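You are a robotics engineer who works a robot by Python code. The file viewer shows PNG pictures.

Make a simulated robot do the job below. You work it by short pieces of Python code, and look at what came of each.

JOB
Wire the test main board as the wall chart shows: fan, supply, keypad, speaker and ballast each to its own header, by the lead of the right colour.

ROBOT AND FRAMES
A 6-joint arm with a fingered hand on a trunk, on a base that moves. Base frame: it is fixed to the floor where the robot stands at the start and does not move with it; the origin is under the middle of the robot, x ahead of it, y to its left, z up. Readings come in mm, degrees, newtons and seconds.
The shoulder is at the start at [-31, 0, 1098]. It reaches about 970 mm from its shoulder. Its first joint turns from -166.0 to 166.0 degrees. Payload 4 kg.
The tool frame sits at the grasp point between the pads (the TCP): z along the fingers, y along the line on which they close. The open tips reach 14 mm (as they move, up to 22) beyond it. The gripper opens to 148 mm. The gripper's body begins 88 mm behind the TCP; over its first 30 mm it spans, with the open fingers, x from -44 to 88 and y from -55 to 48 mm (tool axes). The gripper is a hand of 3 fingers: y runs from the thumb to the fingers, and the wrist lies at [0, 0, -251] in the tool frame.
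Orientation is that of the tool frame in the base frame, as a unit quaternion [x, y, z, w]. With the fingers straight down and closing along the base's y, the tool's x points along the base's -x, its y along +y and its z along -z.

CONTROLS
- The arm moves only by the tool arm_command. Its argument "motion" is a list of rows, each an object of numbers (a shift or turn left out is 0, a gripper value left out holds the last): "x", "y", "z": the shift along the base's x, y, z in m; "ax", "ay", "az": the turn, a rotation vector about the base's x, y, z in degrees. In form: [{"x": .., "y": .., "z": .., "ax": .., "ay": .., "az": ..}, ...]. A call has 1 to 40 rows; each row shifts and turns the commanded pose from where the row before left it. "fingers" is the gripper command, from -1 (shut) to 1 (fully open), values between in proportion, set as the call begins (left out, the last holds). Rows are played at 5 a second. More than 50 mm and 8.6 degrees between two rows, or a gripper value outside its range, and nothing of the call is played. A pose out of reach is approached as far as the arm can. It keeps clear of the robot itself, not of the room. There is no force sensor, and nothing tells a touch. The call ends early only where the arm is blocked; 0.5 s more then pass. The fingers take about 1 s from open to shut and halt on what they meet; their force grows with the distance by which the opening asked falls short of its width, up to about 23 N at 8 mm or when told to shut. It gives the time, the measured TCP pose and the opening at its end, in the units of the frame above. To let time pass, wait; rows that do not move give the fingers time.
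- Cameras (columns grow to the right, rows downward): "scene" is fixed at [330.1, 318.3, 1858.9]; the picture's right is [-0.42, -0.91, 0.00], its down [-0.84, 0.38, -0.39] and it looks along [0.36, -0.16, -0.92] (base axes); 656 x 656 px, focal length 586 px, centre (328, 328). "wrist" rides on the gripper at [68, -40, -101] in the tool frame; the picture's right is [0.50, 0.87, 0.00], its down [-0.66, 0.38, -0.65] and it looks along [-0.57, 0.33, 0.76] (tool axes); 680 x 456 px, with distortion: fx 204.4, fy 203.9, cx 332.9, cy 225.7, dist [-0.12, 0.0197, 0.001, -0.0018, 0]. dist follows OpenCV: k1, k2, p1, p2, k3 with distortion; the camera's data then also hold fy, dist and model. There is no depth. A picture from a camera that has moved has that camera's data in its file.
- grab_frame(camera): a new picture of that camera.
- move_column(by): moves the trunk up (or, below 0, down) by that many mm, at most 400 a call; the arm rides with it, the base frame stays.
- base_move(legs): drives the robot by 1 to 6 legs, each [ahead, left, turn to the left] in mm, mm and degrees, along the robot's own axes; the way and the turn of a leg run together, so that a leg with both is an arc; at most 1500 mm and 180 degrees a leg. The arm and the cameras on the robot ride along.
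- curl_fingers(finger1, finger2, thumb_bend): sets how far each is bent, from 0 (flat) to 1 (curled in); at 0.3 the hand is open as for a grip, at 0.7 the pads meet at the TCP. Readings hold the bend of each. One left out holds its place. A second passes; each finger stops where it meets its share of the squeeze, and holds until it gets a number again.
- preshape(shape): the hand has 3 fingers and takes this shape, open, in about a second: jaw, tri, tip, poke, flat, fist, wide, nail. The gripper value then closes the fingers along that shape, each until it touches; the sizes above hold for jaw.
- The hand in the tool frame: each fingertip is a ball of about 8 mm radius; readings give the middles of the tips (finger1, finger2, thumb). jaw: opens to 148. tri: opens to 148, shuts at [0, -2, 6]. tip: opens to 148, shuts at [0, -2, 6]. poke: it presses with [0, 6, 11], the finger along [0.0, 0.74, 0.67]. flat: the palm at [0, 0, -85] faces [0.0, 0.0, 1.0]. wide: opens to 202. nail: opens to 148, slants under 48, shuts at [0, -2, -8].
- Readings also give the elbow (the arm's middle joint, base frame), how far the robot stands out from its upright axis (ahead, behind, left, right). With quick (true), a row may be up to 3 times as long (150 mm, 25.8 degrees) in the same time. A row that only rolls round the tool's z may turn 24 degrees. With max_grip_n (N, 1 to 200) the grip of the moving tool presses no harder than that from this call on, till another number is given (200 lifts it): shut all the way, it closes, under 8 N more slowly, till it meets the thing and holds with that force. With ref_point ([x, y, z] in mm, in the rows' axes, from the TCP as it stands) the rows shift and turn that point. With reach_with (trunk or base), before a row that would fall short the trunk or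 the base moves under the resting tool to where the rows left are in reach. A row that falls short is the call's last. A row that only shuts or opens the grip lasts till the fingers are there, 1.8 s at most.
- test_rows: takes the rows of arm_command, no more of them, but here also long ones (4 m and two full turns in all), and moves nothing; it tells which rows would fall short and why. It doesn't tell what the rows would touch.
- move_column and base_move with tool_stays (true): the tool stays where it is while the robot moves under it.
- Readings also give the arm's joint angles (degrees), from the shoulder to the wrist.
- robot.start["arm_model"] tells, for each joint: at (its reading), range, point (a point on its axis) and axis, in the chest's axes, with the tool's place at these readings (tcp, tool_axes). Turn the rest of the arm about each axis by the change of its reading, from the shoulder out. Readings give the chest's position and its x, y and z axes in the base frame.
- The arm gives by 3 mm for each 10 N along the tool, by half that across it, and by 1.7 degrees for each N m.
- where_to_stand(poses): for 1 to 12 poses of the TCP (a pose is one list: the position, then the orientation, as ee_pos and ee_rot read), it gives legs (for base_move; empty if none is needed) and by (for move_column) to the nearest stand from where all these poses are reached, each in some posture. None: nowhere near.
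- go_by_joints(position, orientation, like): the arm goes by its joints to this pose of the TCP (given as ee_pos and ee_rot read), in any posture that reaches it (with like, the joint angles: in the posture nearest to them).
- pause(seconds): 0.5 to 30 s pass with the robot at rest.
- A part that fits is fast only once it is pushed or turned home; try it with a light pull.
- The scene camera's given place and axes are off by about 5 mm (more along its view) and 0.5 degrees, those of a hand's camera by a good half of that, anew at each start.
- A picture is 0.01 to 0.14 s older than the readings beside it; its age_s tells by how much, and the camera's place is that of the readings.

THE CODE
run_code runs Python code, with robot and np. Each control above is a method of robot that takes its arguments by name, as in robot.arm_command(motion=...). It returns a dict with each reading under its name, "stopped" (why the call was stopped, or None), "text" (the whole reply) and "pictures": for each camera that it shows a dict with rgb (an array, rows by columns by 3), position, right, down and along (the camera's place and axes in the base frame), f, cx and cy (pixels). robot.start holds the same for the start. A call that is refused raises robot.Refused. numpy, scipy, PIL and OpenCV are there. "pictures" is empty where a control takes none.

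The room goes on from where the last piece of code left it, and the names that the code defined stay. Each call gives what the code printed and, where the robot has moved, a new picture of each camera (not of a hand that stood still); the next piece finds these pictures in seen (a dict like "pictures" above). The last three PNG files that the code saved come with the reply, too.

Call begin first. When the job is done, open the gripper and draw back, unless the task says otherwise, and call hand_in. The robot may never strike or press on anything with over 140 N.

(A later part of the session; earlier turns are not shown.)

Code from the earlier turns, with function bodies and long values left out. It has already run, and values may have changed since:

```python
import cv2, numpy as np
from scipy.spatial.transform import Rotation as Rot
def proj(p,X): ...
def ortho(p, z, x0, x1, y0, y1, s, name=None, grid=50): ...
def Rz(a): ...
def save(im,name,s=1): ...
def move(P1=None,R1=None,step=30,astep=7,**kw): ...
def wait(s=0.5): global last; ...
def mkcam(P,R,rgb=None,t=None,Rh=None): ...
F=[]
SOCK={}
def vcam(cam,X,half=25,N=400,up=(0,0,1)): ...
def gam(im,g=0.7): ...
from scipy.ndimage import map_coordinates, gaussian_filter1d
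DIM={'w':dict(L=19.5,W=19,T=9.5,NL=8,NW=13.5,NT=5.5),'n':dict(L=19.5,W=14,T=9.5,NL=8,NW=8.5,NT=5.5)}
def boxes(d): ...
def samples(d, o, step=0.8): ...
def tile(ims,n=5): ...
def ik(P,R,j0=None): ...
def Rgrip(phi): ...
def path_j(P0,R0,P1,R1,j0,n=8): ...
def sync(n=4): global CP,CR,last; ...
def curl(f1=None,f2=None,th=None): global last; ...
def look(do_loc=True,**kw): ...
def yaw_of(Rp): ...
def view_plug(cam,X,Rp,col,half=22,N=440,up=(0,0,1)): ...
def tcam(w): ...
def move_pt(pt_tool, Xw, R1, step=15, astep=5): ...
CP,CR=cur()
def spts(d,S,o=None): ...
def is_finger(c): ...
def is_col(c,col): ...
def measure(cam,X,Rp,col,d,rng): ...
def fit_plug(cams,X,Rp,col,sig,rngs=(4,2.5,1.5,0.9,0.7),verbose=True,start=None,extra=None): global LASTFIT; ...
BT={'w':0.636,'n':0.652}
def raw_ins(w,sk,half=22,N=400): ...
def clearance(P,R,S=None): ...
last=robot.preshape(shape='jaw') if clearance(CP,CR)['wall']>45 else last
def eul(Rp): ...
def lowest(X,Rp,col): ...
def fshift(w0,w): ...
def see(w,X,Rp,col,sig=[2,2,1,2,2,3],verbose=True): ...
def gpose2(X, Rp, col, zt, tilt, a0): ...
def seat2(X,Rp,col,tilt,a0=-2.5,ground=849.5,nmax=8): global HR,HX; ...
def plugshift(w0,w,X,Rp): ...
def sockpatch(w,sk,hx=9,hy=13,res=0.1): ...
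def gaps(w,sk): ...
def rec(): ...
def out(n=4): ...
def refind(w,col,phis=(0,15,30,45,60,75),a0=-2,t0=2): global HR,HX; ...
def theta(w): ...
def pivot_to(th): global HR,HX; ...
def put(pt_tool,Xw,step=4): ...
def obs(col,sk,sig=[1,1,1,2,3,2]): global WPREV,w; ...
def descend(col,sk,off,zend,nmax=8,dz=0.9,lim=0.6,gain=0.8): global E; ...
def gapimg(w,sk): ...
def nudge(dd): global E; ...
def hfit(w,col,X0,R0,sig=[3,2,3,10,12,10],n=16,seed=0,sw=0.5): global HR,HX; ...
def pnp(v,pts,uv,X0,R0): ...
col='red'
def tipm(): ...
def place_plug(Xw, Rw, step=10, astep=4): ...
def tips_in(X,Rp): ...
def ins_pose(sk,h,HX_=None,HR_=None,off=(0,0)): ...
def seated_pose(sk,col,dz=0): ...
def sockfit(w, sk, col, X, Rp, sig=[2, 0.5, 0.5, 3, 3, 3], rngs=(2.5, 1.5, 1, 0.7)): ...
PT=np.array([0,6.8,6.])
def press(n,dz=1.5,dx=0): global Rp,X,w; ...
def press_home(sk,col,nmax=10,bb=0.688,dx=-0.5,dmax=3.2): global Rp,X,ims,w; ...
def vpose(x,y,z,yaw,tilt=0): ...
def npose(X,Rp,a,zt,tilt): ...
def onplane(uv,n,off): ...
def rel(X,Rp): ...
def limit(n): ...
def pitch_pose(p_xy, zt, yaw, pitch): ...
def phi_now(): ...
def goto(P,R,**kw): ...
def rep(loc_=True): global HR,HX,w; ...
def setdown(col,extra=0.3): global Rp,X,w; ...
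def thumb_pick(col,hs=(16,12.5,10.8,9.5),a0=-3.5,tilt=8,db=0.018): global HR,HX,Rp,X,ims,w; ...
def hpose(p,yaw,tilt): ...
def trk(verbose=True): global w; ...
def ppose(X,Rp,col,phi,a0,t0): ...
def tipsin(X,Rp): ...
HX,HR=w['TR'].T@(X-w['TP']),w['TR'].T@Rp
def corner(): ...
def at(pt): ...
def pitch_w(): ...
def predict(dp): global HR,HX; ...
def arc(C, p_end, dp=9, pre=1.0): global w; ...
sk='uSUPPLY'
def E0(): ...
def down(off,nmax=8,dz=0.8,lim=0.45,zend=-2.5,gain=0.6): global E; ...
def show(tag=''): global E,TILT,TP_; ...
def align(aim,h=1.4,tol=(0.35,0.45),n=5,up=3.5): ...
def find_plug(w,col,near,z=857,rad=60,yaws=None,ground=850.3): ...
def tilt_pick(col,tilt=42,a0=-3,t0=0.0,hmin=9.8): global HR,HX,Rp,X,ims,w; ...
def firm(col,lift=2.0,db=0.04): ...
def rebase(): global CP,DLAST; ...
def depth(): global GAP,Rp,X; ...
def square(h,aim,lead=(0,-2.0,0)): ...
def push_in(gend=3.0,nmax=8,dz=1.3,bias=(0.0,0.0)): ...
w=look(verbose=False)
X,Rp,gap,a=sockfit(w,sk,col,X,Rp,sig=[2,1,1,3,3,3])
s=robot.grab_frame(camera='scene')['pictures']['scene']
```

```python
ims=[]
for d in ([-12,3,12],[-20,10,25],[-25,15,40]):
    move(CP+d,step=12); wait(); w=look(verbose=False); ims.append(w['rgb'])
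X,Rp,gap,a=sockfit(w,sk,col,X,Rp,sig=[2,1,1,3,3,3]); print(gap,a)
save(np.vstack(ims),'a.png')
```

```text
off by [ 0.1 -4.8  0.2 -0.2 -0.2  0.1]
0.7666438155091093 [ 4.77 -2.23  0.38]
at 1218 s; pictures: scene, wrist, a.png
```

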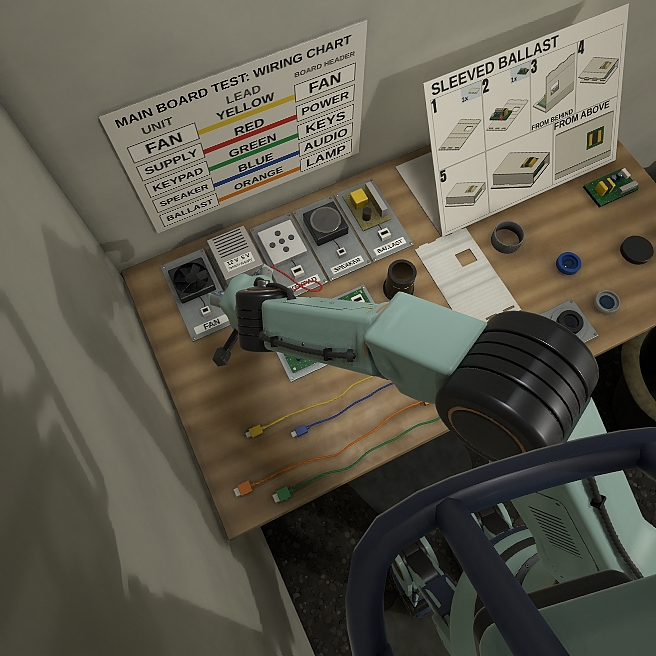

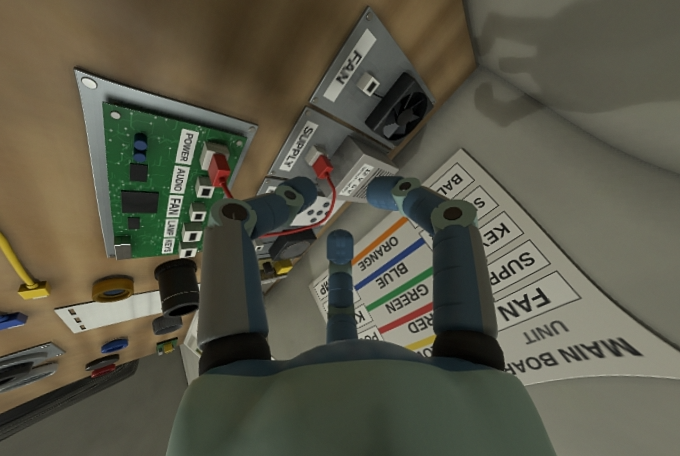

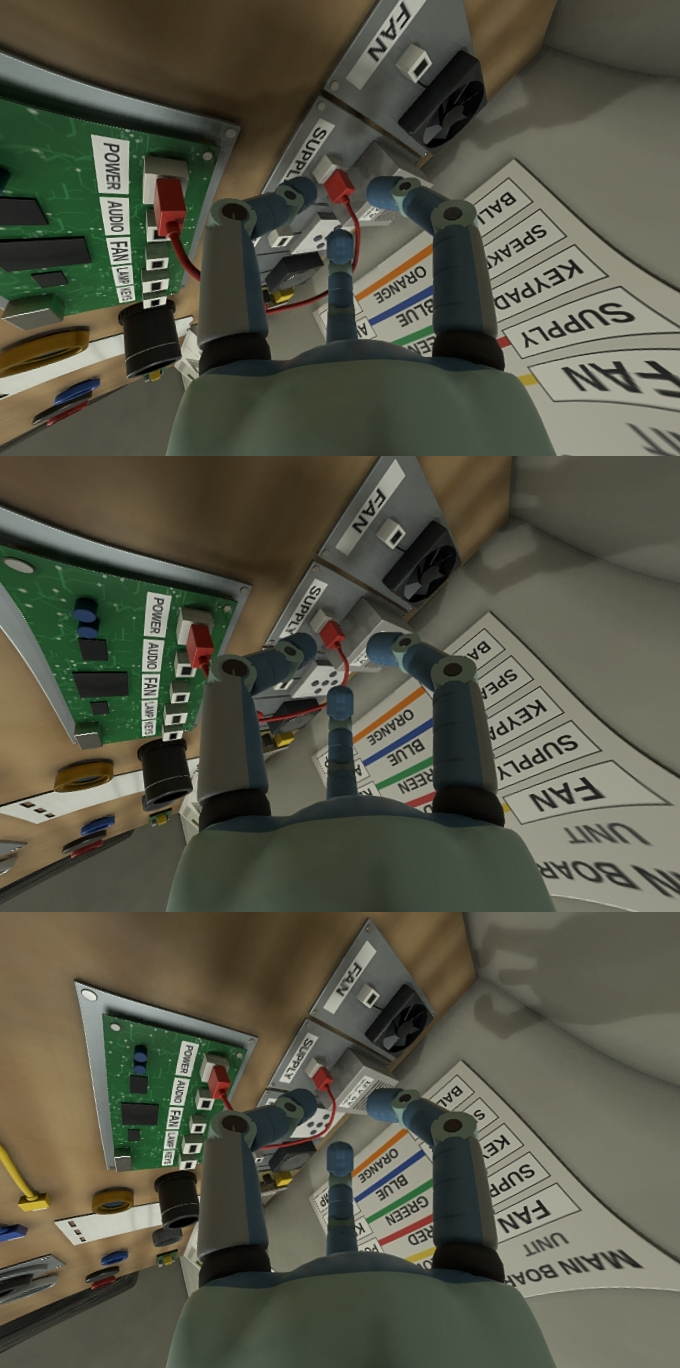

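```python
print(last['robot x, y, heading'], [ (j['range']) for j in robot.start['arm_model']['joints']] if 'joints' in robot.start['arm_model'] else robot.start['arm_model'].keys())
def chain(poses,db=(0,0),j0=None,P0=None,R0=None):
    j=np.array(last['joint angles']) if j0 is None else j0; P,R=(CP,CR) if P0 is None else (P0,R0); o=np.array([db[0],db[1],0.])
    for nm,(P1,R1) in poses:
        j,e=path_j(P,R,P1-o,R1,j); P,R=P1-o,R1; c=clearance(P1,R1); k=min(c,key=c.get)
        print('%-14s'%nm,j.round(0),'e%.1f'%e,k,'%.0f'%c[k])
for db in (0,-60,-110):
    print('base',db)
    chain([('mid',hpose([650,250,950],150,0)),('blueL',hpose([555,268,859],92,0)),('onyellow',hpose([586,337,864],92,55)),('grey+y',hpose([668,90,874],92,55)),('vert',hpose([680,200,920],140,0)),
       ('AUDIO',hpose([728,187,895],182,-35)),('KEYS',hpose([732,78,895],182,-35)),('vert',hpose([650,50,920],230,0)),('blueR',hpose([580,-40,859],272,0)),('grey-y',hpose([668,82,874],272,55)),('vert',hpose([760,80,940],230,0)),('uSPK',hpose([844,60,885],182,-35))],(db,0))
```

```text
[203.7, 25.4, 0.5] dict_keys(['at', 'range', 'point', 'axis', 'slides', 'tcp', 'tool_axes'])
base 0
mid            [-27.  24.   0.  97.  -5.  51.  60.] e0.0 wall 91
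blueL          [-34.  27.   0. 113.  -9.  33. 130.] e0.0 wall 94
onyellow       [-14.  36.   0. 117.  88.  51.  23.] e0.0 wall 84
grey+y         [16. 41.  0. 99. 59. 70. 31.] e0.0 tube -8
vert           [-20.  27.   0.  96.  -4.  48.  63.] e0.0 wall 141
AUDIO          [ -21.   25.    0.  120. -116.   15.  131.] e0.0 tube 108
KEYS           [  -6.   23.    0.  124. -161.   11.  165.] e0.0 tube 9
vert           [  -1.   19.    0.  110. -180.  -42.  132.] e0.0 tube 38
blueR          [  12.   21.    0.  122. -176.  -28.   74.] e0.0 ring 15
grey-y         [ -27.   45.    0.   91. -233.  -77.  149.] e0.0 tube 56
vert           [  -4.   32.    0.   83. -181.  -57.  135.] e0.0 tube 22
uSPK           [  -3.   34.    0.  101. -227.   -1.  228.] e0.0 tube 10
base -60
mid            [-24.  31.   0.  84.  -4.  57.  57.] e0.0 wall 91
blueL          [-30.  32.   0. 102.  -7.  39. 124.] e0.0 wall 94
onyellow       [-12.  40.   0. 105.  80.  53.  33.] e0.0 wall 84
grey+y         [14. 47.  0. 85. 58. 74. 39.] e0.0 tube -8
vert           [-18.  35.   0.  82.  -3.  55.  61.] e0.0 wall 141
AUDIO          [-18.  30.   0. 108. -94.  12. 106.] e0.0 tube 108
KEYS           [  -5.   28.    0.  112. -143.    5.  146.] e0.0 tube 9
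vert           [  -1.   27.    0.   96. -180.  -48.  132.] e0.0 tube 38
blueR          [  10.   27.    0.  110. -177.  -35.   76.] e0.0 ring 15
grey-y         [ -25.   51.    0.   77. -233.  -81.  141.] e0.0 tube 56
vert           [  -4.   41.    0.   64. -181.  -65.  134.] e0.0 tube 22
uSPK           [  -2.   41.    0.   87. -185.   -9.  186.] e0.0 tube 10
base -110
mid            [-22.  38.   0.  71.  -4.  63.  54.] e0.0 wall 91
blueL          [-27.  36.   0.  92.  -6.  44. 120.] e0.0 wall 94
onyellow       [-11.  44.   0.  94.  75.  55.  41.] e0.0 wall 84
grey+y         [13. 53.  0. 70. 56. 77. 47.] e0.0 tube -8
vert           [-17.  42.   0.  68.  -3.  62.  58.] e0.0 wall 141
AUDIO          [-17.  35.   0.  97. -66.  12.  77.] e0.0 tube 108
KEYS           [ -5.  33.   0. 101. -51.   3.  53.] e0.0 tube 9
vert           [ -1.  33.   0.  84.  -0.  54. -48.] e0.0 tube 38
blueR          [   9.   32.    0.   99.    2.   40. -102.] e0.0 ring 15
grey-y         [-23.  58.   0.  62. -53.  85. -47.] e0.0 tube 56
vert           [ -3.  53.   0.  42.  -1.  76. -46.] e0.0 tube 22
uSPK           [-2. 47.  0. 72. -2. 16.  3.] e0.0 tube 10
at 1218 s; pictures: none, as the robot has not moved
```

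```python
print(robot.start['arm_model']['range']); print({k:last[k] for k in last if k not in ('text','pictures')})
def jfor(P,R,db,j0):
    j,e=ik(P-np.array(db,float),R,j0); return j.round(0).astype(int).tolist(),round(e)
for db in ([-110,0,0],[-170,0,0],[-170,-60,0],[-110,0,-80],[-60,0,-120],[-110,-50,-100]):
    print(db)
    for nm,(P,R),j0 in [('AUDIO',hpose([728,187,890],182,-35),[-17,35,0,97,-40,20,50]),('KEYS',hpose([732,78,890],182,-35),[-5,35,0,97,-20,20,20]),('uSPK',hpose([844,60,880],182,-35),[-2,47,0,72,0,16,3]),('uFAN',hpose([834,344,880],182,-35),[-22,47,0,72,-40,26,53]),('grey-y',hpose([668,82,874],272,55),[-23,58,0,62,-53,85,-47]),('greenL',hpose([469,335,859],92,0),[-27,36,0,92,-6,44,120])]:
        print('   ',nm,jfor(P,R,db,j0))
```

```text
[[-164.0, 164.0], [-84.0, 118.0], [0.0, 0.0], [2.0, 147.0], [-164.0, 164.0], [-115.0, 115.0], [-172.0, 172.0]]
{'stopped': None, 't': 1218.2, 'ee_pos': [771.5, 269.5, 975.8], 'ee_rot': [0.632, 0.714, 0.203, 0.221], 'gripper_width': 31.5, 'shape': 'fingers', 'bend': [0.6, 0.6, 0.6], 'fingertips': [[23.2, 13.4, 6.6], [-22.7, 13.7, 4.7], [0.3, -27.3, 6.1]], 'joint angles': [-28.4, 25.6, 0.0, 99.3, -53.0, 24.0, 65.6], 'elbow': [390.1, 119.1, 1384.9], 'trunk travel left (down, up)': [-249.0, 68.0], 'robot x, y, heading': [203.7, 25.4, 0.5], 'stands out': [602.0, 293.0, 346.0, 260.0], 'chest position': [141.1, 24.8, 1100.4], 'chest axes': [[0.9878, 0.0096, -0.1552], [-0.0097, 1.0, 0.0], [0.1552, 0.0015, 0.9879]]}
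[-110, 0, 0]
    AUDIO ([-17, 35, 0, 97, -68, 11, 79], 0)
    KEYS ([-5, 33, 0, 101, -59, 3, 62], 0)
    uSPK ([-2, 48, 0, 72, -2, 16, 3], 0)
    uFAN ([-27, 61, 0, 47, -31, 35, 45], 0)
    grey-y ([-23, 58, 0, 62, -53, 85, -47], 0)
    greenL ([-38, 33, 0, 100, -9, 40, 133], 0)
[-170, 0, 0]
    AUDIO ([-15, 42, 0, 83, -39, 15, 48], 0)
    KEYS ([-4, 40, 0, 87, -13, 9, 14], 0)
    uSPK ([-2, 59, 0, 49, -1, 28, 1], 0)
    uFAN ([-24, 78, 0, 12, -21, 48, 30], 14)
    grey-y ([-21, 71, 0, 33, -54, 93, -60], 0)
    greenL ([-35, 38, 0, 89, -7, 46, 128], 0)
[-170, -60, 0]
    AUDIO ([-20, 45, 0, 78, -42, 20, 54], 0)
    KEYS ([-10, 41, 0, 85, -31, 12, 36], 0)
    uSPK ([-7, 60, 0, 47, -8, 30, 11], 0)
    uFAN ([-28, 79, 0, 12, -24, 45, 36], 33)
    grey-y ([-25, 81, 0, 12, -54, 101, -66], 8)
    greenL ([-39, 44, 0, 79, -7, 51, 132], 0)
[-110, 0, -80]
    AUDIO ([-17, 27, 0, 96, -40, 17, 49], 0)
    KEYS ([-5, 25, 0, 100, -13, 11, 15], 0)
    uSPK ([-2, 41, 0, 71, -2, 24, 2], 0)
    uFAN ([-27, 55, 0, 45, -27, 42, 40], 0)
    grey-y ([-23, 50, 0, 63, -53, 89, -52], 0)
    greenL ([-39, 25, 0, 98, -7, 50, 132], 0)
[-60, 0, -120]
    AUDIO ([-19, 18, 0, 105, -42, 19, 53], 0)
    KEYS ([-6, 15, 0, 109, -15, 12, 17], 0)
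    uSPK ([-2, 30, 0, 84, -2, 22, 3], 0)
    uFAN ([-29, 43, 0, 63, -32, 39, 47], 0)
    grey-y ([-25, 40, 0, 77, -52, 88, -47], 0)
    greenL ([-44, 18, 0, 104, -8, 52, 137], 0)
[-110, -50, -100]
    AUDIO ([-22, 28, 0, 91, -39, 23, 52], 0)
    KEYS ([-11, 24, 0, 98, -25, 16, 30], 0)
    uSPK ([-7, 40, 0, 69, -9, 27, 12], 0)
    uFAN ([-31, 64, 0, 25, -25, 55, 37], 0)
    grey-y ([-27, 53, 0, 54, -51, 96, -54], 0)
    greenL ([-44, 29, 0, 89, -7, 56, 136], 0)
at 1218 s; pictures: none, as the robot has not moved
```

```python
move(*hpose([700,250,1090],150,0)); wait()
last=robot.base_move(legs=[[-80,0,0]]); print(last['robot x, y, heading'],last['stopped'],last['ee_pos'])
last=robot.move_column(by=-130); print(last['stopped'],last['ee_pos'],last['chest position'],last['chest axes'],last['stands out'],last['trunk travel left (down, up)'])
sync(); DLAST=np.zeros(6); w=look(srch=7); print(last['joint angles'])
```

```text
off by [-3.2 -4.5 -0.3  0.  -0.3  0. ]
[119.7, 26.1, 0.5] None [603.5, 254.3, 1095.6]
None [604.6, 252.3, 965.8] [56.3, 24.7, 976.0] [[0.9781, 0.0119, -0.2078], [-0.0122, 0.9999, 0.0], [0.2078, 0.0025, 0.9782]] [548.0, 317.0, 346.0, 260.0] [-119.0, 198.0]
sync [603.6 252.2 966.5] [0.8 0.5 0.8]
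loc [-1.33  1.38  0.06  0.02  0.03 -0.03] inl 4 / 4 med 0.13
[-25.9, 19.4, 0.0, 75.3, -5.4, 74.4, 57.3]
at 1229 s; pictures: scene, wrist
```

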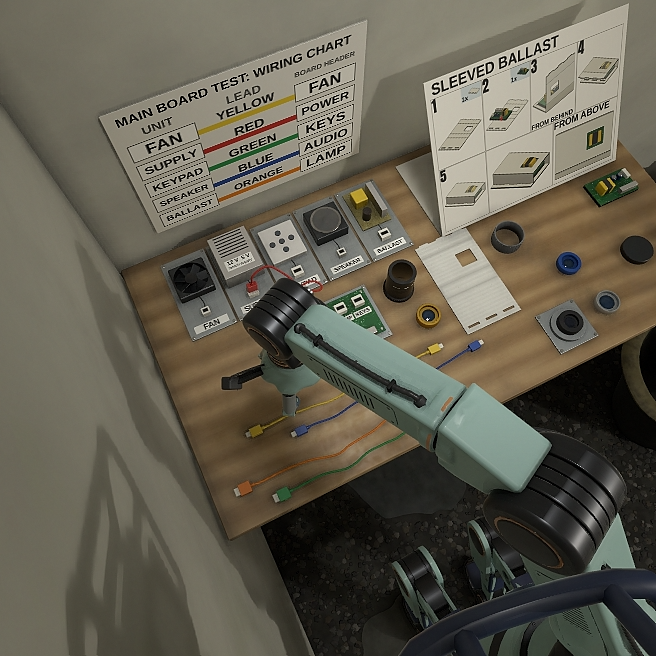

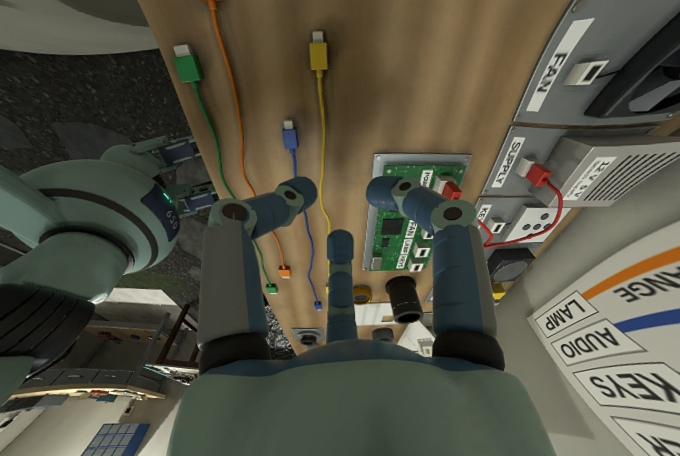

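```python
col='blue'
print([ (f['name'],f['X'].round(0).tolist()) for f in F if not f.get('off')][:60])
goto(*vpose(555,266,890,92,8)); wait(); w=look()
X,Rp=find_plug(w,'blue',(555,270),z=855,rad=30,yaws=[85,95])
XY,RY=find_plug(w,'yellow',(586,340),z=855,rad=30,yaws=[85,95])
save(np.hstack([view_plug(w['cam'],X,Rp,'blue',25,380),view_plug(w['cam'],XY,RY,'yellow',25,380)]),'a.png')
```

```text
[('POWER', [706.0, 223.0, 862.0]), ('AUDIO', [707.0, 186.0, 863.0]), ('FAN', [708.0, 150.0, 863.0]), ('LAMP', [710.0, 114.0, 863.0]), ('KEYS', [711.0, 77.0, 862.0]), ('uSUPPLY', [812.0, 248.0, 853.0]), ('uKEYPAD', [815.0, 153.0, 853.0]), ('uSPEAKER', [820.0, 65.0, 853.0]), ('uFAN', [809.0, 343.0, 852.0]), ('uBALLAST', [823.0, -36.0, 853.0]), ('sPOWER', [727.0, 223.0, 876.0]), ('sAUDIO', [728.0, 187.0, 876.0]), ('sFAN', [729.0, 151.0, 876.0]), ('sLAMP', [731.0, 114.0, 876.0]), ('sKEYS', [732.0, 78.0, 876.0]), ('suFAN', [833.0, 345.0, 866.0]), ('suSUPPLY', [837.0, 249.0, 866.0]), ('suKEYPAD', [841.0, 155.0, 866.0]), ('suSPEAKER', [844.0, 60.0, 866.0]), ('suBALLAST', [848.0, -35.0, 866.0]), ('a20', [712.0, 88.0, 863.0]), ('a21', [705.0, 139.0, 863.0]), ('a22', [707.0, 151.0, 863.0]), ('a23', [704.0, 164.0, 863.0]), ('a24', [713.0, 144.0, 863.0]), ('a25', [710.0, 160.0, 863.0]), ('a26', [705.0, 128.0, 863.0]), ('a27', [711.0, 102.0, 863.0]), ('a28', [672.0, 130.0, 863.0]), ('a29', [706.0, 175.0, 862.0]), ('a30', [708.0, 119.0, 863.0]), ('a31', [713.0, 135.0, 862.0]), ('a32', [703.0, 201.0, 862.0]), ('a33', [714.0, 128.0, 863.0]), ('a34', [713.0, 112.0, 863.0]), ('a35', [702.0, 237.0, 862.0]), ('a36', [706.0, 191.0, 863.0]), ('a37', [706.0, 183.0, 862.0]), ('a38', [711.0, 208.0, 862.0]), ('a39', [710.0, 197.0, 863.0]), ('a40', [709.0, 237.0, 862.0]), ('a41', [660.0, 237.0, 863.0]), ('a42',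 [672.0, 115.0, 863.0]), ('a43', [704.0, 229.0, 862.0]), ('a44', [706.0, 219.0, 863.0]), ('a45', [698.0, 176.0, 862.0]), ('a46', [696.0, 83.0, 862.0]), ('a47', [668.0, 241.0, 862.0]), ('a48', [691.0, 135.0, 862.0]), ('a49', [696.0, 127.0, 862.0]), ('a50', [668.0, 176.0, 862.0]), ('a51', [662.0, 160.0, 863.0]), ('a52', [667.0, 227.0, 862.0]), ('a53', [680.0, 236.0, 862.0]), ('a54', [700.0, 95.0, 862.0]), ('a55', [687.0, 174.0, 862.0]), ('a56', [716.0, 231.0, 864.0]), ('a57', [661.0, 172.0, 862.0]), ('a58', [658.0, 224.0, 862.0]), ('a59', [682.0, 139.0, 862.0])]
loc [-1.01  2.06 -1.59  0.06  0.05 -0.19] inl 17 / 26 med 0.25
multi [554.1 269.9 854.8] [92.  -0.  -0.1] (81, 90) lowest 850.0
multi [585.6 341.2 855.4] [92.2  0.8  1.4] (86, 110) lowest 850.3
at 1232 s; pictures: scene, wrist, a.png
```

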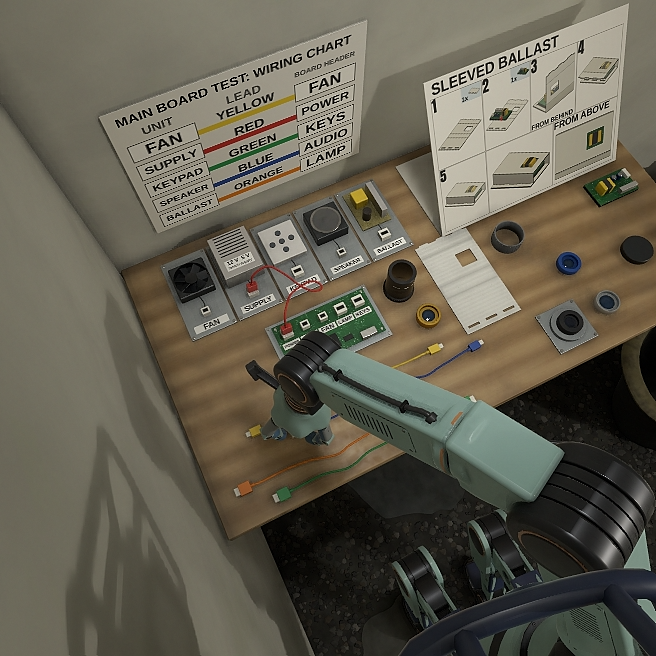

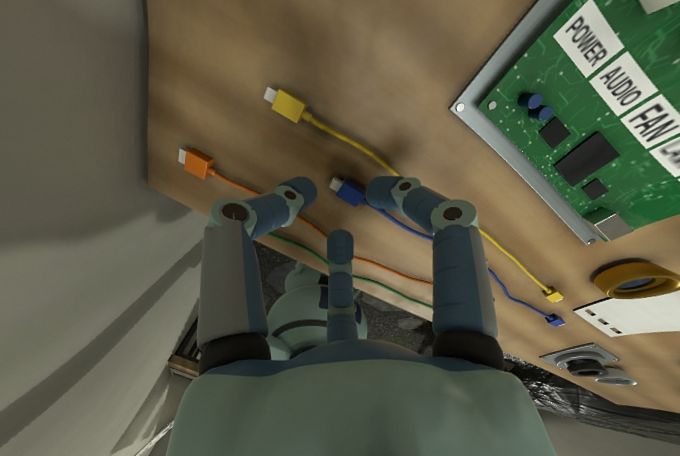

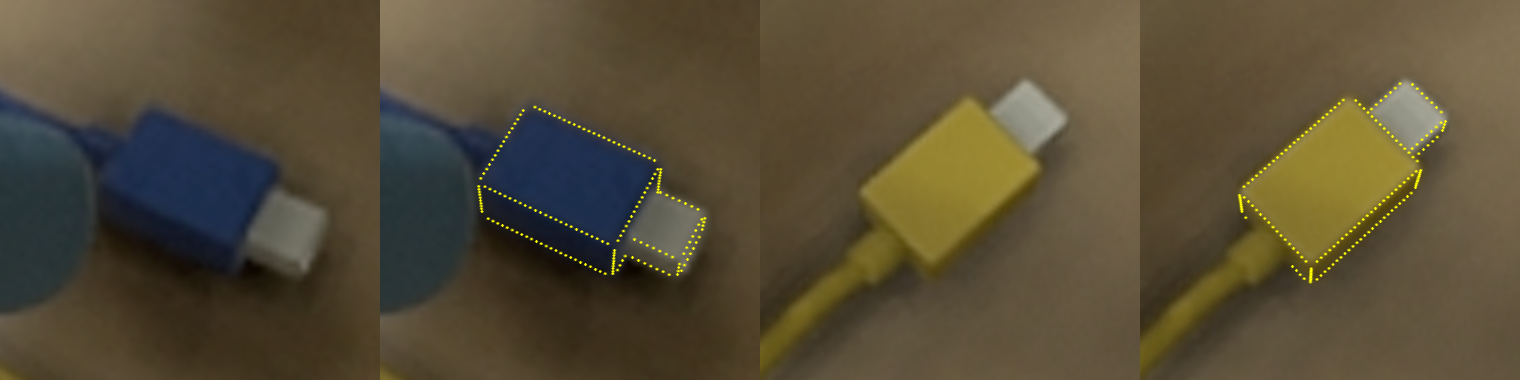

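```python
for f in F:
    if f['name'] in ('sPOWER','suSUPPLY'): f['off']=True
thumb_pick('blue')
```

```text
16 [-1.2  1.6 -0. ] [553.9 269.7 854.5] [92.2 -0.1 -0. ] [[-6.3, -17.0, 13.2], [-5.5, 17.5, 14.3], [19.1, -0.3, 15.9]]
12.5 [-1.5  1.3  0. ] [553.4 268.9 854.4] [88.5 -6.6 -0.4] [[-4.3, -17.5, 8.3], [-5.8, 16.9, 9.5], [19.9, 0.8, 11.1]]
10.8 [-1.8  2.4  0.3] [553.4 268.9 854.4] [88.5 -6.6 -0.4] [[-4.8, -16.6, 6.8], [-4.3, 17.9, 7.9], [18.6, 0.4, 10.1]]
9.5 [-1.9  3.3  0.3] [553.4 268.9 854.4] [88.5 -6.6 -0.4] [[-5.0, -18.5, 5.7], [-4.4, 17.7, 6.4], [20.4, -0.1, 9.0]]
multi [553.4 270.5 856.9] [87.1 10.6  0.3] (53, 67) lowest 850.3
[[-6.1, -18.7, 3.2], [-6.4, 17.5, 3.8], [18.8, 0.3, 6.5]]
[0.65, 0.66, 0.67]
X [-0.6  6.1  9.4] phi 11.8 w [-0.99  0.12 -0.11] inl 51 / 53 tips in plug [[-2.2, -14.1, 2.3], [-0.5, 13.2, 2.4]]
X [-1.9  7.3  7.8] phi 10.1 w [-1.    0.06  0.02] inl 19 / 29 tips in plug [[-0.2, -13.9, 2.0], [-0.9, 10.6, 0.3]]
[0.67, 0.65, 0.6] [[12.0, 6.3, 5.6], [-12.4, 8.7, 7.6]]
at 1246 s; pictures: scene, wrist, a.png, b.png
```

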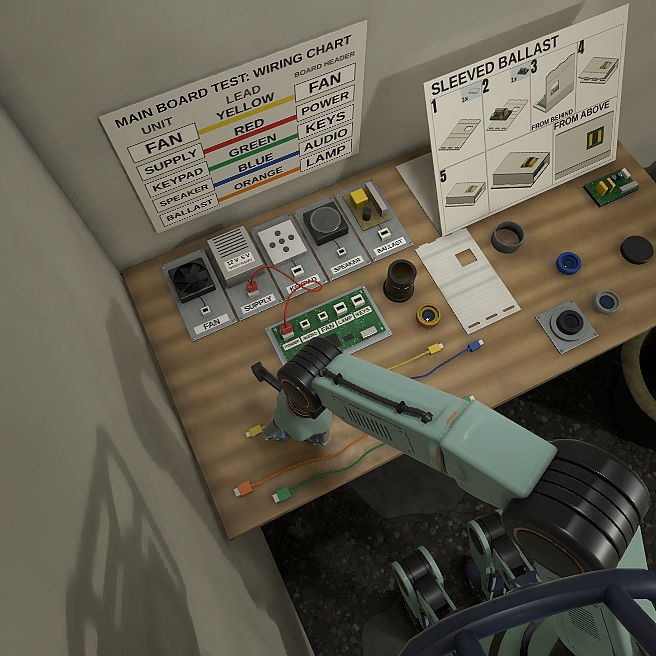

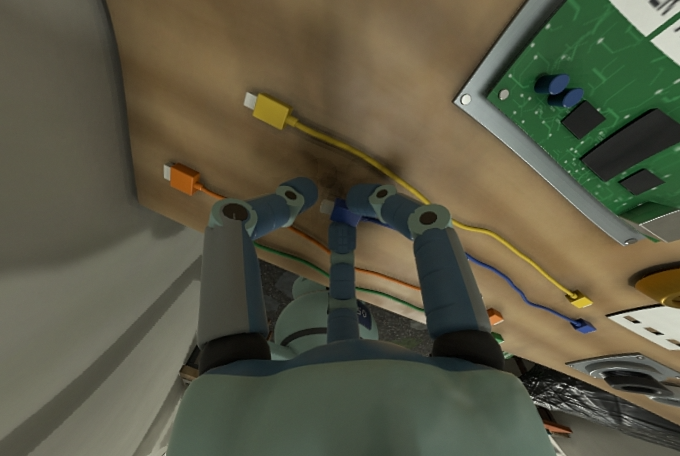

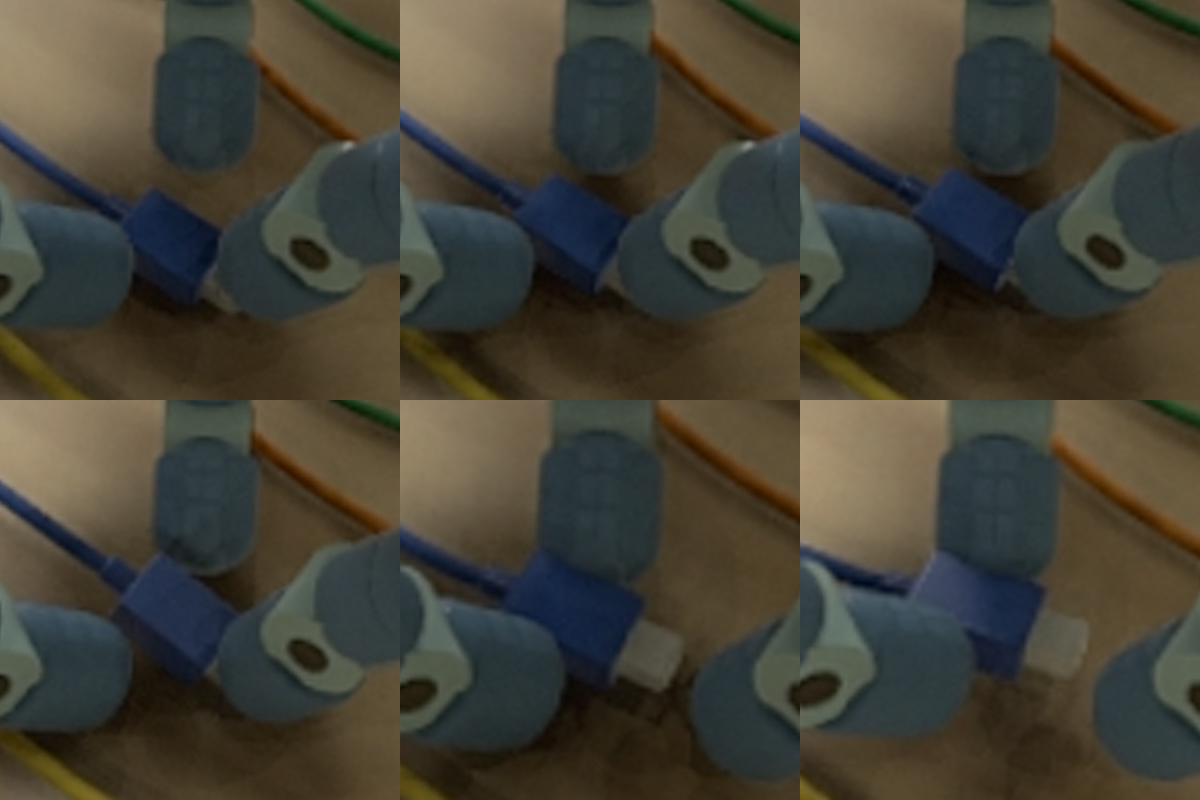

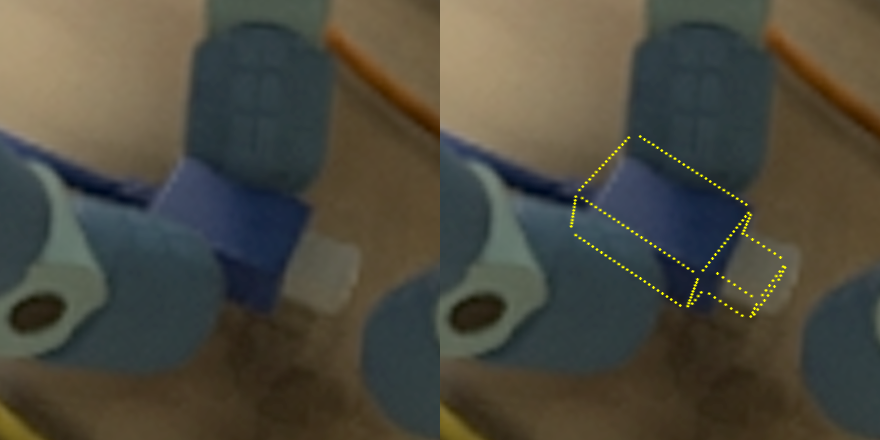

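```python
print(DIM)
w=look(verbose=False); refind(w,col,phis=(-20,-10,0,10),a0=-2,t0=2.5); save(view_plug(tcam(w),HX,HR,col,30,440,(0,0,-1)),'b.png')
```

```text
{'w': {'L': np.float64(19.930228218617323), 'W': np.float64(18.864347746207276), 'T': np.float64(9.593018615028017), 'NL': np.float64(7.7142315614795915), 'NW': np.float64(12.856745992419429), 'NT': np.float64(5.710079642027661)}, 'n': {'L': np.float64(19.930228218617323), 'W': np.float64(13.864347746207276), 'T': np.float64(9.593018615028017), 'NL': np.float64(7.7142315614795915), 'NW': np.float64(7.8567459924194285), 'NT': np.float64(5.710079642027661)}}
  X [-0.4  5.2  8.6] phi -15.5 w [-1.    0.06  0.05] inl 21 / 34 tips [[-1.3, -12.4, 2.8], [-2.2, 12.2, 2.3]]
at 1246 s; pictures: b.png
```

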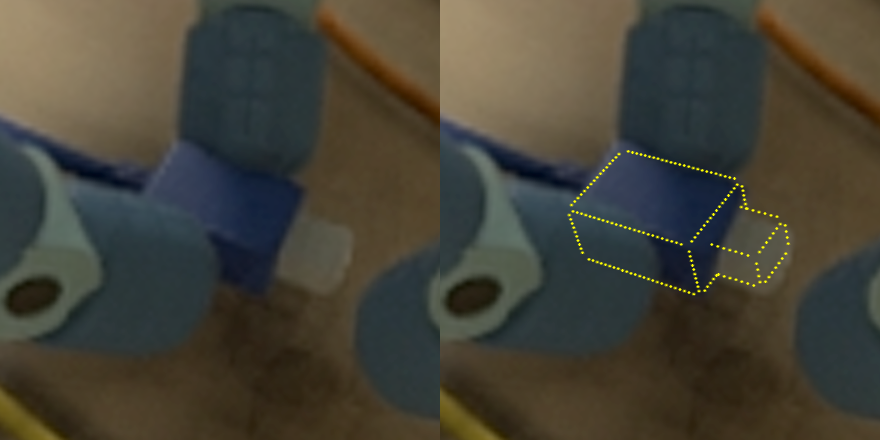

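```python
v=vcam(tcam(w),HX,30,440,(0,0,-1))['rgb'].astype(float)
for nm,(x,y) in dict(top1=(185,175),top2=(230,200),top3=(280,200),side=(245,265),nose=(315,245),nose2=(305,275),f1=(150,270),f1b=(195,260),f2=(250,120),f2b=(260,160),tab=(340,190),tab2=(280,330),tab3=(130,140)).items():
    c=v[y-3:y+4,x-3:x+4].mean((0,1)); print(nm,c.round(0),(c/c.sum()).round(3))
```

```text
top1 [37. 46. 67.] [0.25 0.3  0.45]
top2 [20. 30. 53.] [0.19 0.29 0.52]
top3 [12. 21. 41.] [0.16 0.28 0.56]
side [11. 14. 27.] [0.21 0.28 0.52]
nose [62. 61. 50.] [0.36 0.35 0.29]
nose2 [65. 60. 44.] [0.38 0.36 0.26]
f1 [28. 38. 41.] [0.26 0.36 0.39]
f1b [26. 37. 41.] [0.25 0.35 0.39]
f2 [26. 36. 40.] [0.26 0.35 0.39]
f2b [19. 25. 28.] [0.27 0.34 0.39]
tab [59. 47. 29.] [0.44 0.35 0.21]
tab2 [38. 29. 18.] [0.44 0.34 0.21]
tab3 [72. 62. 43.] [0.41 0.35 0.24]
at 1246 s; pictures: none, as the robot has not moved
```

```python
measure_old=measure; is_col_old=is_col
def is_col(c,col):
    c=np.asarray(c,float); s=c.sum(-1)+1e-3; r,g,b=c[...,0]/s,c[...,1]/s,c[...,2]/s
    if col=='white': return (r-b<0.125)&(abs(g-r)<0.03)&(r>b-0.02)&(s>100)
    return {'red':r-g>0.17,'orange':(r-b>0.3)&(r-g>0.17),'green':(g-r>0.15)&(g-b>0.08),'blue':(b-g>0.105),'yellow':(g-b>0.2)&(r-g<0.11)}[col]
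def occ_mask(tips):
    c=mkcam(np.zeros(3),np.eye(3),np.zeros((456,680,3),np.uint8)); m=np.zeros((456,680),np.uint8)
    for t,u in ((tips[0],[0.866,0.5]),(tips[2],[0,-1])):
        for s in np.linspace(0,1,8):
            p=np.array(t)+s*np.array([u[0]*24,u[1]*24,-16]); D=np.linalg.norm(p-c['position']); uv=proj(c,p)[0]
            cv2.circle(m,(int(round(uv[0])),int(round(uv[1]))),int(round((10+3*s)*c['f']/D)),1,-1)
    return m
_occ={}
def measure(cam,X,Rp,col,d,rng):
    key=str(last['fingertips'])
    if key not in _occ: _occ.clear(); _occ[key]=occ_mask(last['fingertips'])
    OCC=_occ[key]
    o=Rp.T@(np.array(cam['position'])-X); S=samples(d,o); S=S[(S[:,5]>0)|(S[:,0]==0)]
    p=spts(d,S,o); uv=proj(cam,p@Rp.T+X); e=np.eye(3)[S[:,4].astype(int)]
    tv=proj(cam,(p+0.5*e)@Rp.T+X)-uv; tl=np.linalg.norm(tv,axis=1); tv/=tl[:,None]; n=np.stack([tv[:,1],-tv[:,0]],1)
    B=boxes(d); cen=np.array([(B[int(b)][0]+B[int(b)][1])/2 for b in S[:,0]]); cen=cen+e*((p-cen)*e).sum(1,keepdims=True)
    n*=np.sign(((uv-proj(cam,cen@Rp.T+X))*n).sum(1)+1e-9)[:,None]
    pxmm=cam['f']/np.linalg.norm(o); st=0.2; K=int((rng*pxmm+2.2)/st); s=np.arange(-K,K+1)*st
    Q=uv[:,None,:]+n[:,None,:]*s[None,:,None]; img=cam['rgb'].astype(np.float32)
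    prof=np.stack([sum(map_coordinates(img[...,c],[Q[...,1]+k*tv[:,1:2],Q[...,0]+k*tv[:,0:1]],order=1,cval=0) for k in(-0.7,0,0.7))/3 for c in range(3)],-1)
    gain=np.clip(65/(prof.mean((1,2))+1),1,2.2)[:,None,None]
    pf=np.concatenate([prof,1.5*(prof[...,2:3]-prof[...,1:2])*(col=='blue')],-1)*gain
    dp=gaussian_filter1d(pf,2.5,axis=1,order=1)/st; g=np.linalg.norm(dp,axis=2)
    res=[];m=9; wrist=cam['rgb'].shape[:2]==OCC.shape
    for k in range(len(S)):
        if not(3<uv[k,0]<cam['rgb'].shape[1]-4 and 3<uv[k,1]<cam['rgb'].shape[0]-4): continue
        c=col if S[k,0]==0 else 'white'; ok=is_col(prof[k],c); best=None; sil=S[k,5]>0
        for i in range(m,len(s)-m):
            if not(g[k,i]>=g[k,i-1] and g[k,i]>g[k,i+1] and g[k,i]>(4.5 if sil else 3.5) and ok[i-m]): continue
            ci,co=prof[k,i-m],prof[k,i+m]
            if sil:
                if ok[i+m]: continue
                if is_finger(co):
                    q=np.clip(Q[k,i+m].round().astype(int),0,[679,455])
                    if not wrist or OCC[q[1],q[0]]: continue
            else:
                if not(ok[i+m] and ok[i]) or abs(co.sum()-ci.sum())<0.1*ci.sum() or (co-ci)@dp[k,i,:3]<0: continue
            sc=g[k,i]*np.exp(-(s[i]/(rng*pxmm))**2)
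            if best is None or sc>best[0]: best=(sc,s[i]+st*0.5*(g[k,i-1]-g[k,i+1])/(g[k,i-1]-2*g[k,i]+g[k,i+1]))
        if best: res.append((k,best[1]))
    if not res: return S[:0],uv[:0],n[:0],o
    k=np.array([a for a,b in res]);off=np.array([b for a,b in res])
    return S[k],uv[k]+n[k]*off[:,None],n[k],o
refind(w,col,phis=(-20,-10,0,10),a0=-2,t0=2.5)
v=view_plug(tcam(w),HX,HR,col,30,440,(0,0,-1)); c=tcam(w); c2=dict(c); c2['rgb']=(c['rgb']*(1-0.5*occ_mask(last['fingertips'])[...,None])).astype(np.uint8)
save(np.hstack([v,gam(vcam(c2,HX,30,440,(0,0,-1))['rgb'],0.7)]),'b.png')
```

```text
  X [-0.5  5.4  8.4] phi -3.9 w [-0.99  0.14  0.09] inl 44 / 66 tips [[-2.4, -12.5, 1.9], [-1.5, 12.1, 2.0]]
at 1246 s; pictures: b.png
```

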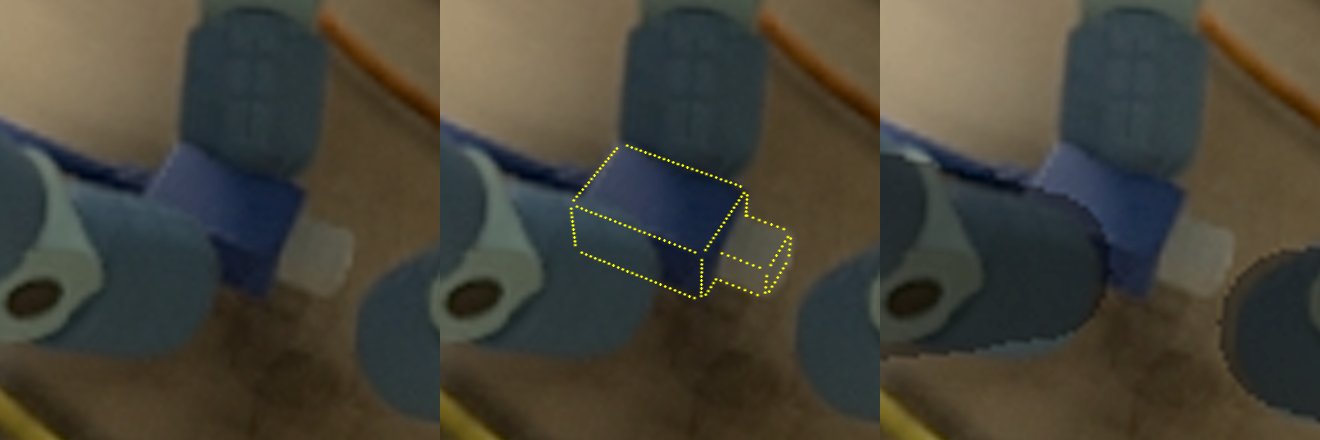

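```python
ims=[]
move(CP+[0,0,8],step=4)
goto(*hpose(XY+RY@[0.5,0,0]+[0,0,22],yaw_of(RY),8),step=12); wait(); trk()
XY,RY=see(w,XY,RY,'yellow'); print(at(HX)-XY, eul(w['TR']@HR), w['d'].round(1), w['nf'])
save(np.hstack([ims[-1],view_plug(w['cam'],XY,RY,'yellow',30,400)]),'a.png')
```

```text
X [-0.4  4.9  8.4] phi -3.7 w [-0.98  0.14  0.15] inl 37 / 54 tips [[-3.1, -12.4, 1.2], [-2.0, 12.2, 2.8]]
  see [586.3 339.5 855.4] [91.7  0.9  1.4] 2 2
[-1.1   5.11 19.24] [100.5 -11.7  -9.9] [-0.9  2.8 -2.5  0.1 -0.  -0.4] 17
at 1249 s; pictures: scene, wrist, a.png
```

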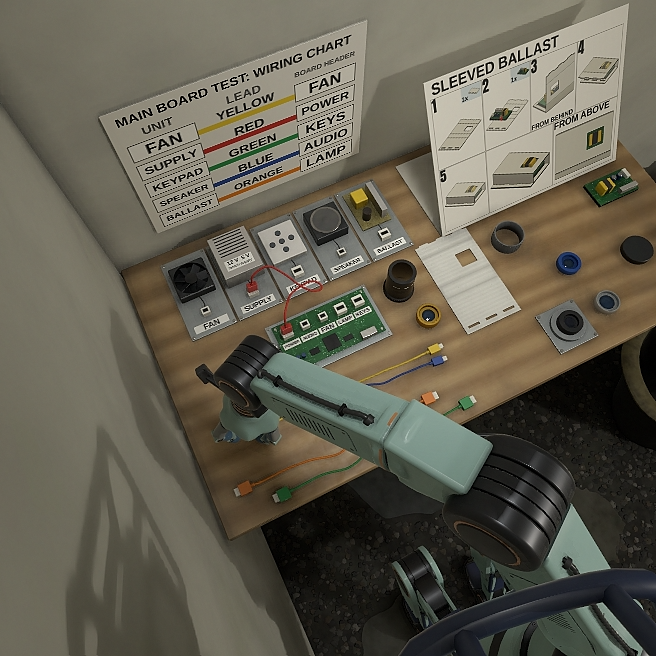

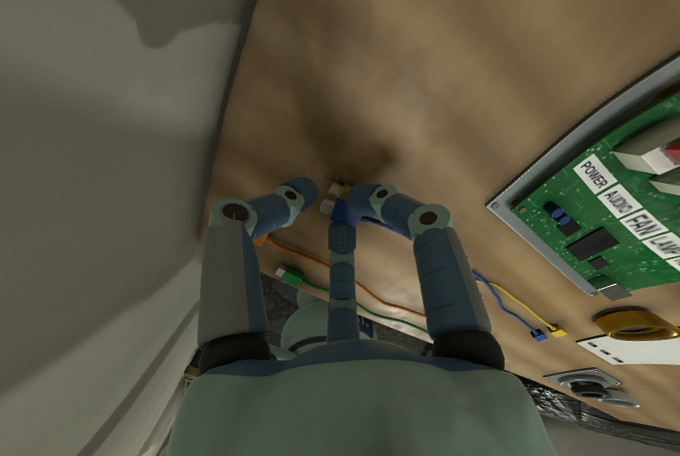

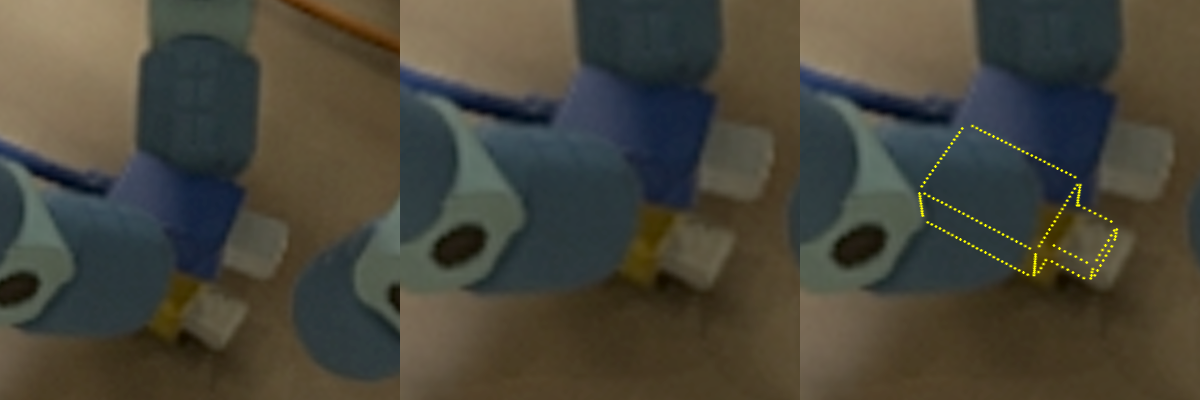

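```python
XY=np.array([585.6,341.8,855.2]); RY=Rz(92.2)
def predict_to(phi):
    global HX,HR
    m=tipm(); Q=Rot.from_rotvec(HR[:,1]*(phi-phi_now()),degrees=True).as_matrix(); HX,HR=m+Q@(HX-m),Q@HR
def ped_step(p,yaw,tilt,flat=True,step=3):
    # p: true xy, command z of the pinch point
    global HX,HR
    pt=tipm(); R1=Rz(yaw)@Rgrip(tilt).T
    move_pt(pt,np.array(p)-[DLAST[0],DLAST[1],0],R1,step=step,astep=4); wait()
    if flat: predict_to(tilt-3)
    trk(False); tp=(np.array(w['tips'][:2])-HX)@HR
    print('tilt',tilt,'phi %.1f'%phi_now(),'eul',eul(w['TR']@HR),'X',at(HX).round(1),'tips',tp.round(1).tolist(),'inl',LASTFIT['inl'],'d',w['d'][:3].round(1),w['nf'])
ims=[]; p=XY+RY@[-1.0,0,0]
ped_step([p[0],p[1],869],92.2,8,flat=False)
ped_step([p[0],p[1],866.3],92.2,8)
b=BT['n']; curl(b+0.008,b+0.008,0.6); wait(); trk(); print(last['fingertips'])
ped_step([p[0],p[1],865.6],92.2,18)
save(tile(ims,4),'a.png');save(view_plug(tcam(w),HX,HR,col,30,440,(0,0,-1)),'b.png')
```

```text
tilt 8 phi 1.4 eul [102.3  -6.5  -6.7] X [584.9 342.8 865.4] tips [[-3.0, -12.3, 1.9], [-0.9, 12.2, 2.2]] inl 46 d [-1.3  2.6 -1.8] 15
tilt 8 phi 33.4 eul [96.1 25.3 -8. ] X [585.6 343.6 861.2] tips [[-5.9, -11.3, -1.4], [-0.5, 11.6, 6.9]] inl 31 d [-1.8  2.4 -1.2] 16
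  X [-0.6  5.2  7.3] phi 13.6 w [-0.99  0.04  0.12] inl 45 / 54 tips [[-4.4, -13.6, -1.9], [-2.5, 13.6, 2.2]]
[[13.2, 9.4, 6.5], [-14.4, 7.6, 6.2], [0.0, -25.6, 5.9]]
tilt 18 phi 17.3 eul [90.8 -0.6 -1.9] X [585.9 347.  864.5] tips [[-2.8, -14.0, 1.0], [-3.4, 14.4, 0.9]] inl 47 d [-2.2  3.7 -1. ] 9
at 1256 s; pictures: scene, wrist, a.png, b.png
```

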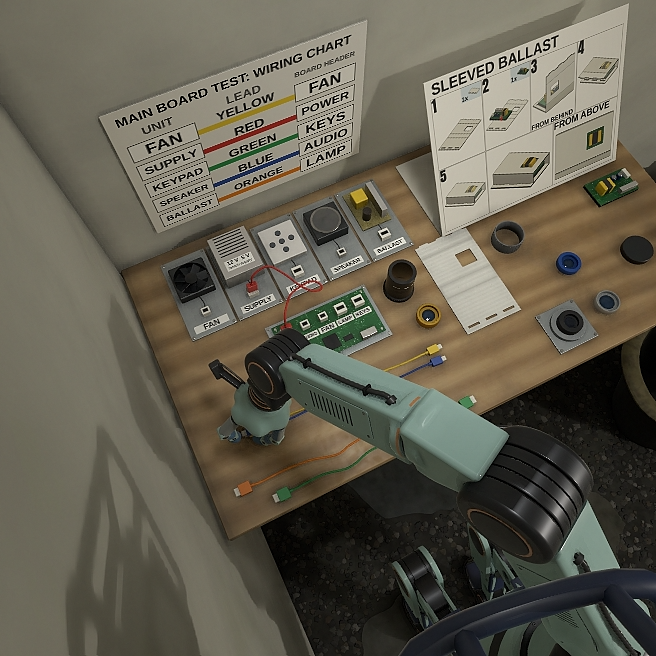

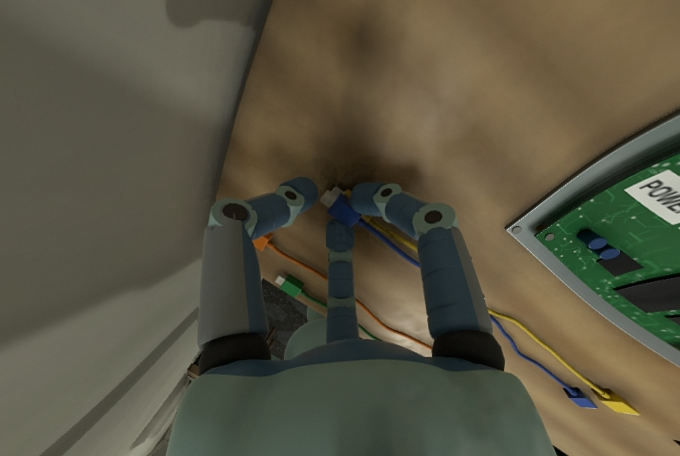

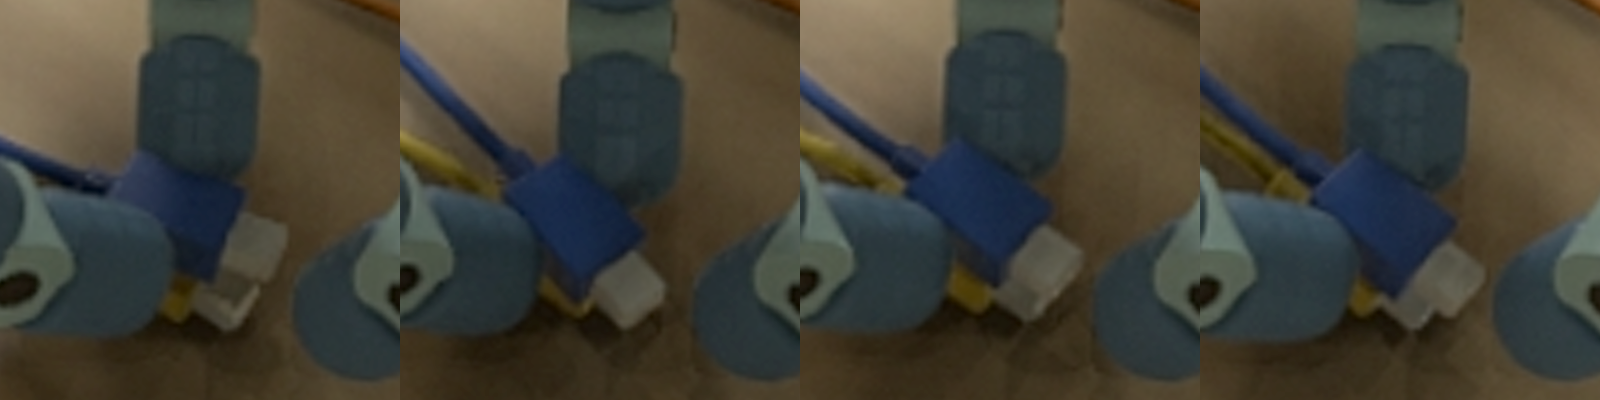

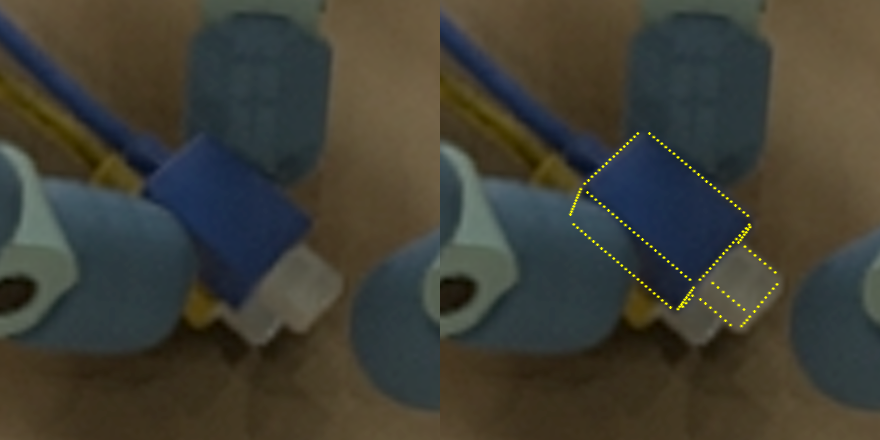

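```python
ims=[]
for tl,z in ((30,865.0),(43,864.6),(57,864.3)):
    ped_step([p[0],p[1]-2,z],92.2,tl)
    tp=(np.array(w['tips'][:2])-HX)@HR
    if LASTFIT['inl']<35 or np.abs(tp[:,2]).max()>3.5: break
print(last['fingertips'],last['joint angles'])
save(tile(ims,3),'a.png');save(view_plug(tcam(w),HX,HR,col,30,440,(0,0,-1)),'b.png')
```

```text
tilt 30 phi 23.7 eul [88.4 -6.2 -1.4] X [587.4 342.1 866.7] tips [[-4.1, -13.6, 0.3], [-4.4, 13.0, -0.0]] inl 71 d [-1.1  2.9  0.4] 5
tilt 43 phi 37.0 eul [88.2 -6.1  2.3] X [586.2 341.9 863.6] tips [[-3.4, -13.5, -2.1], [-5.4, 13.6, -2.6]] inl 82 d [-0.5  1.9 -2.4] 2
tilt 57 phi 37.8 eul [ 87.6 -19.1   2.5] X [584.1 340.9 868.9] tips [[-3.2, -13.0, -3.4], [-5.7, 13.0, -3.0]] inl 90 d [-1.1  2.9  0.4] 0
[[12.0, 8.1, 6.1], [-14.1, 8.0, 5.2], [0.0, -25.6, 5.9]] [-11.0, 26.1, 0.0, 100.2, 70.6, 58.7, 50.1]
at 1261 s; pictures: scene, wrist, a.png, b.png
```

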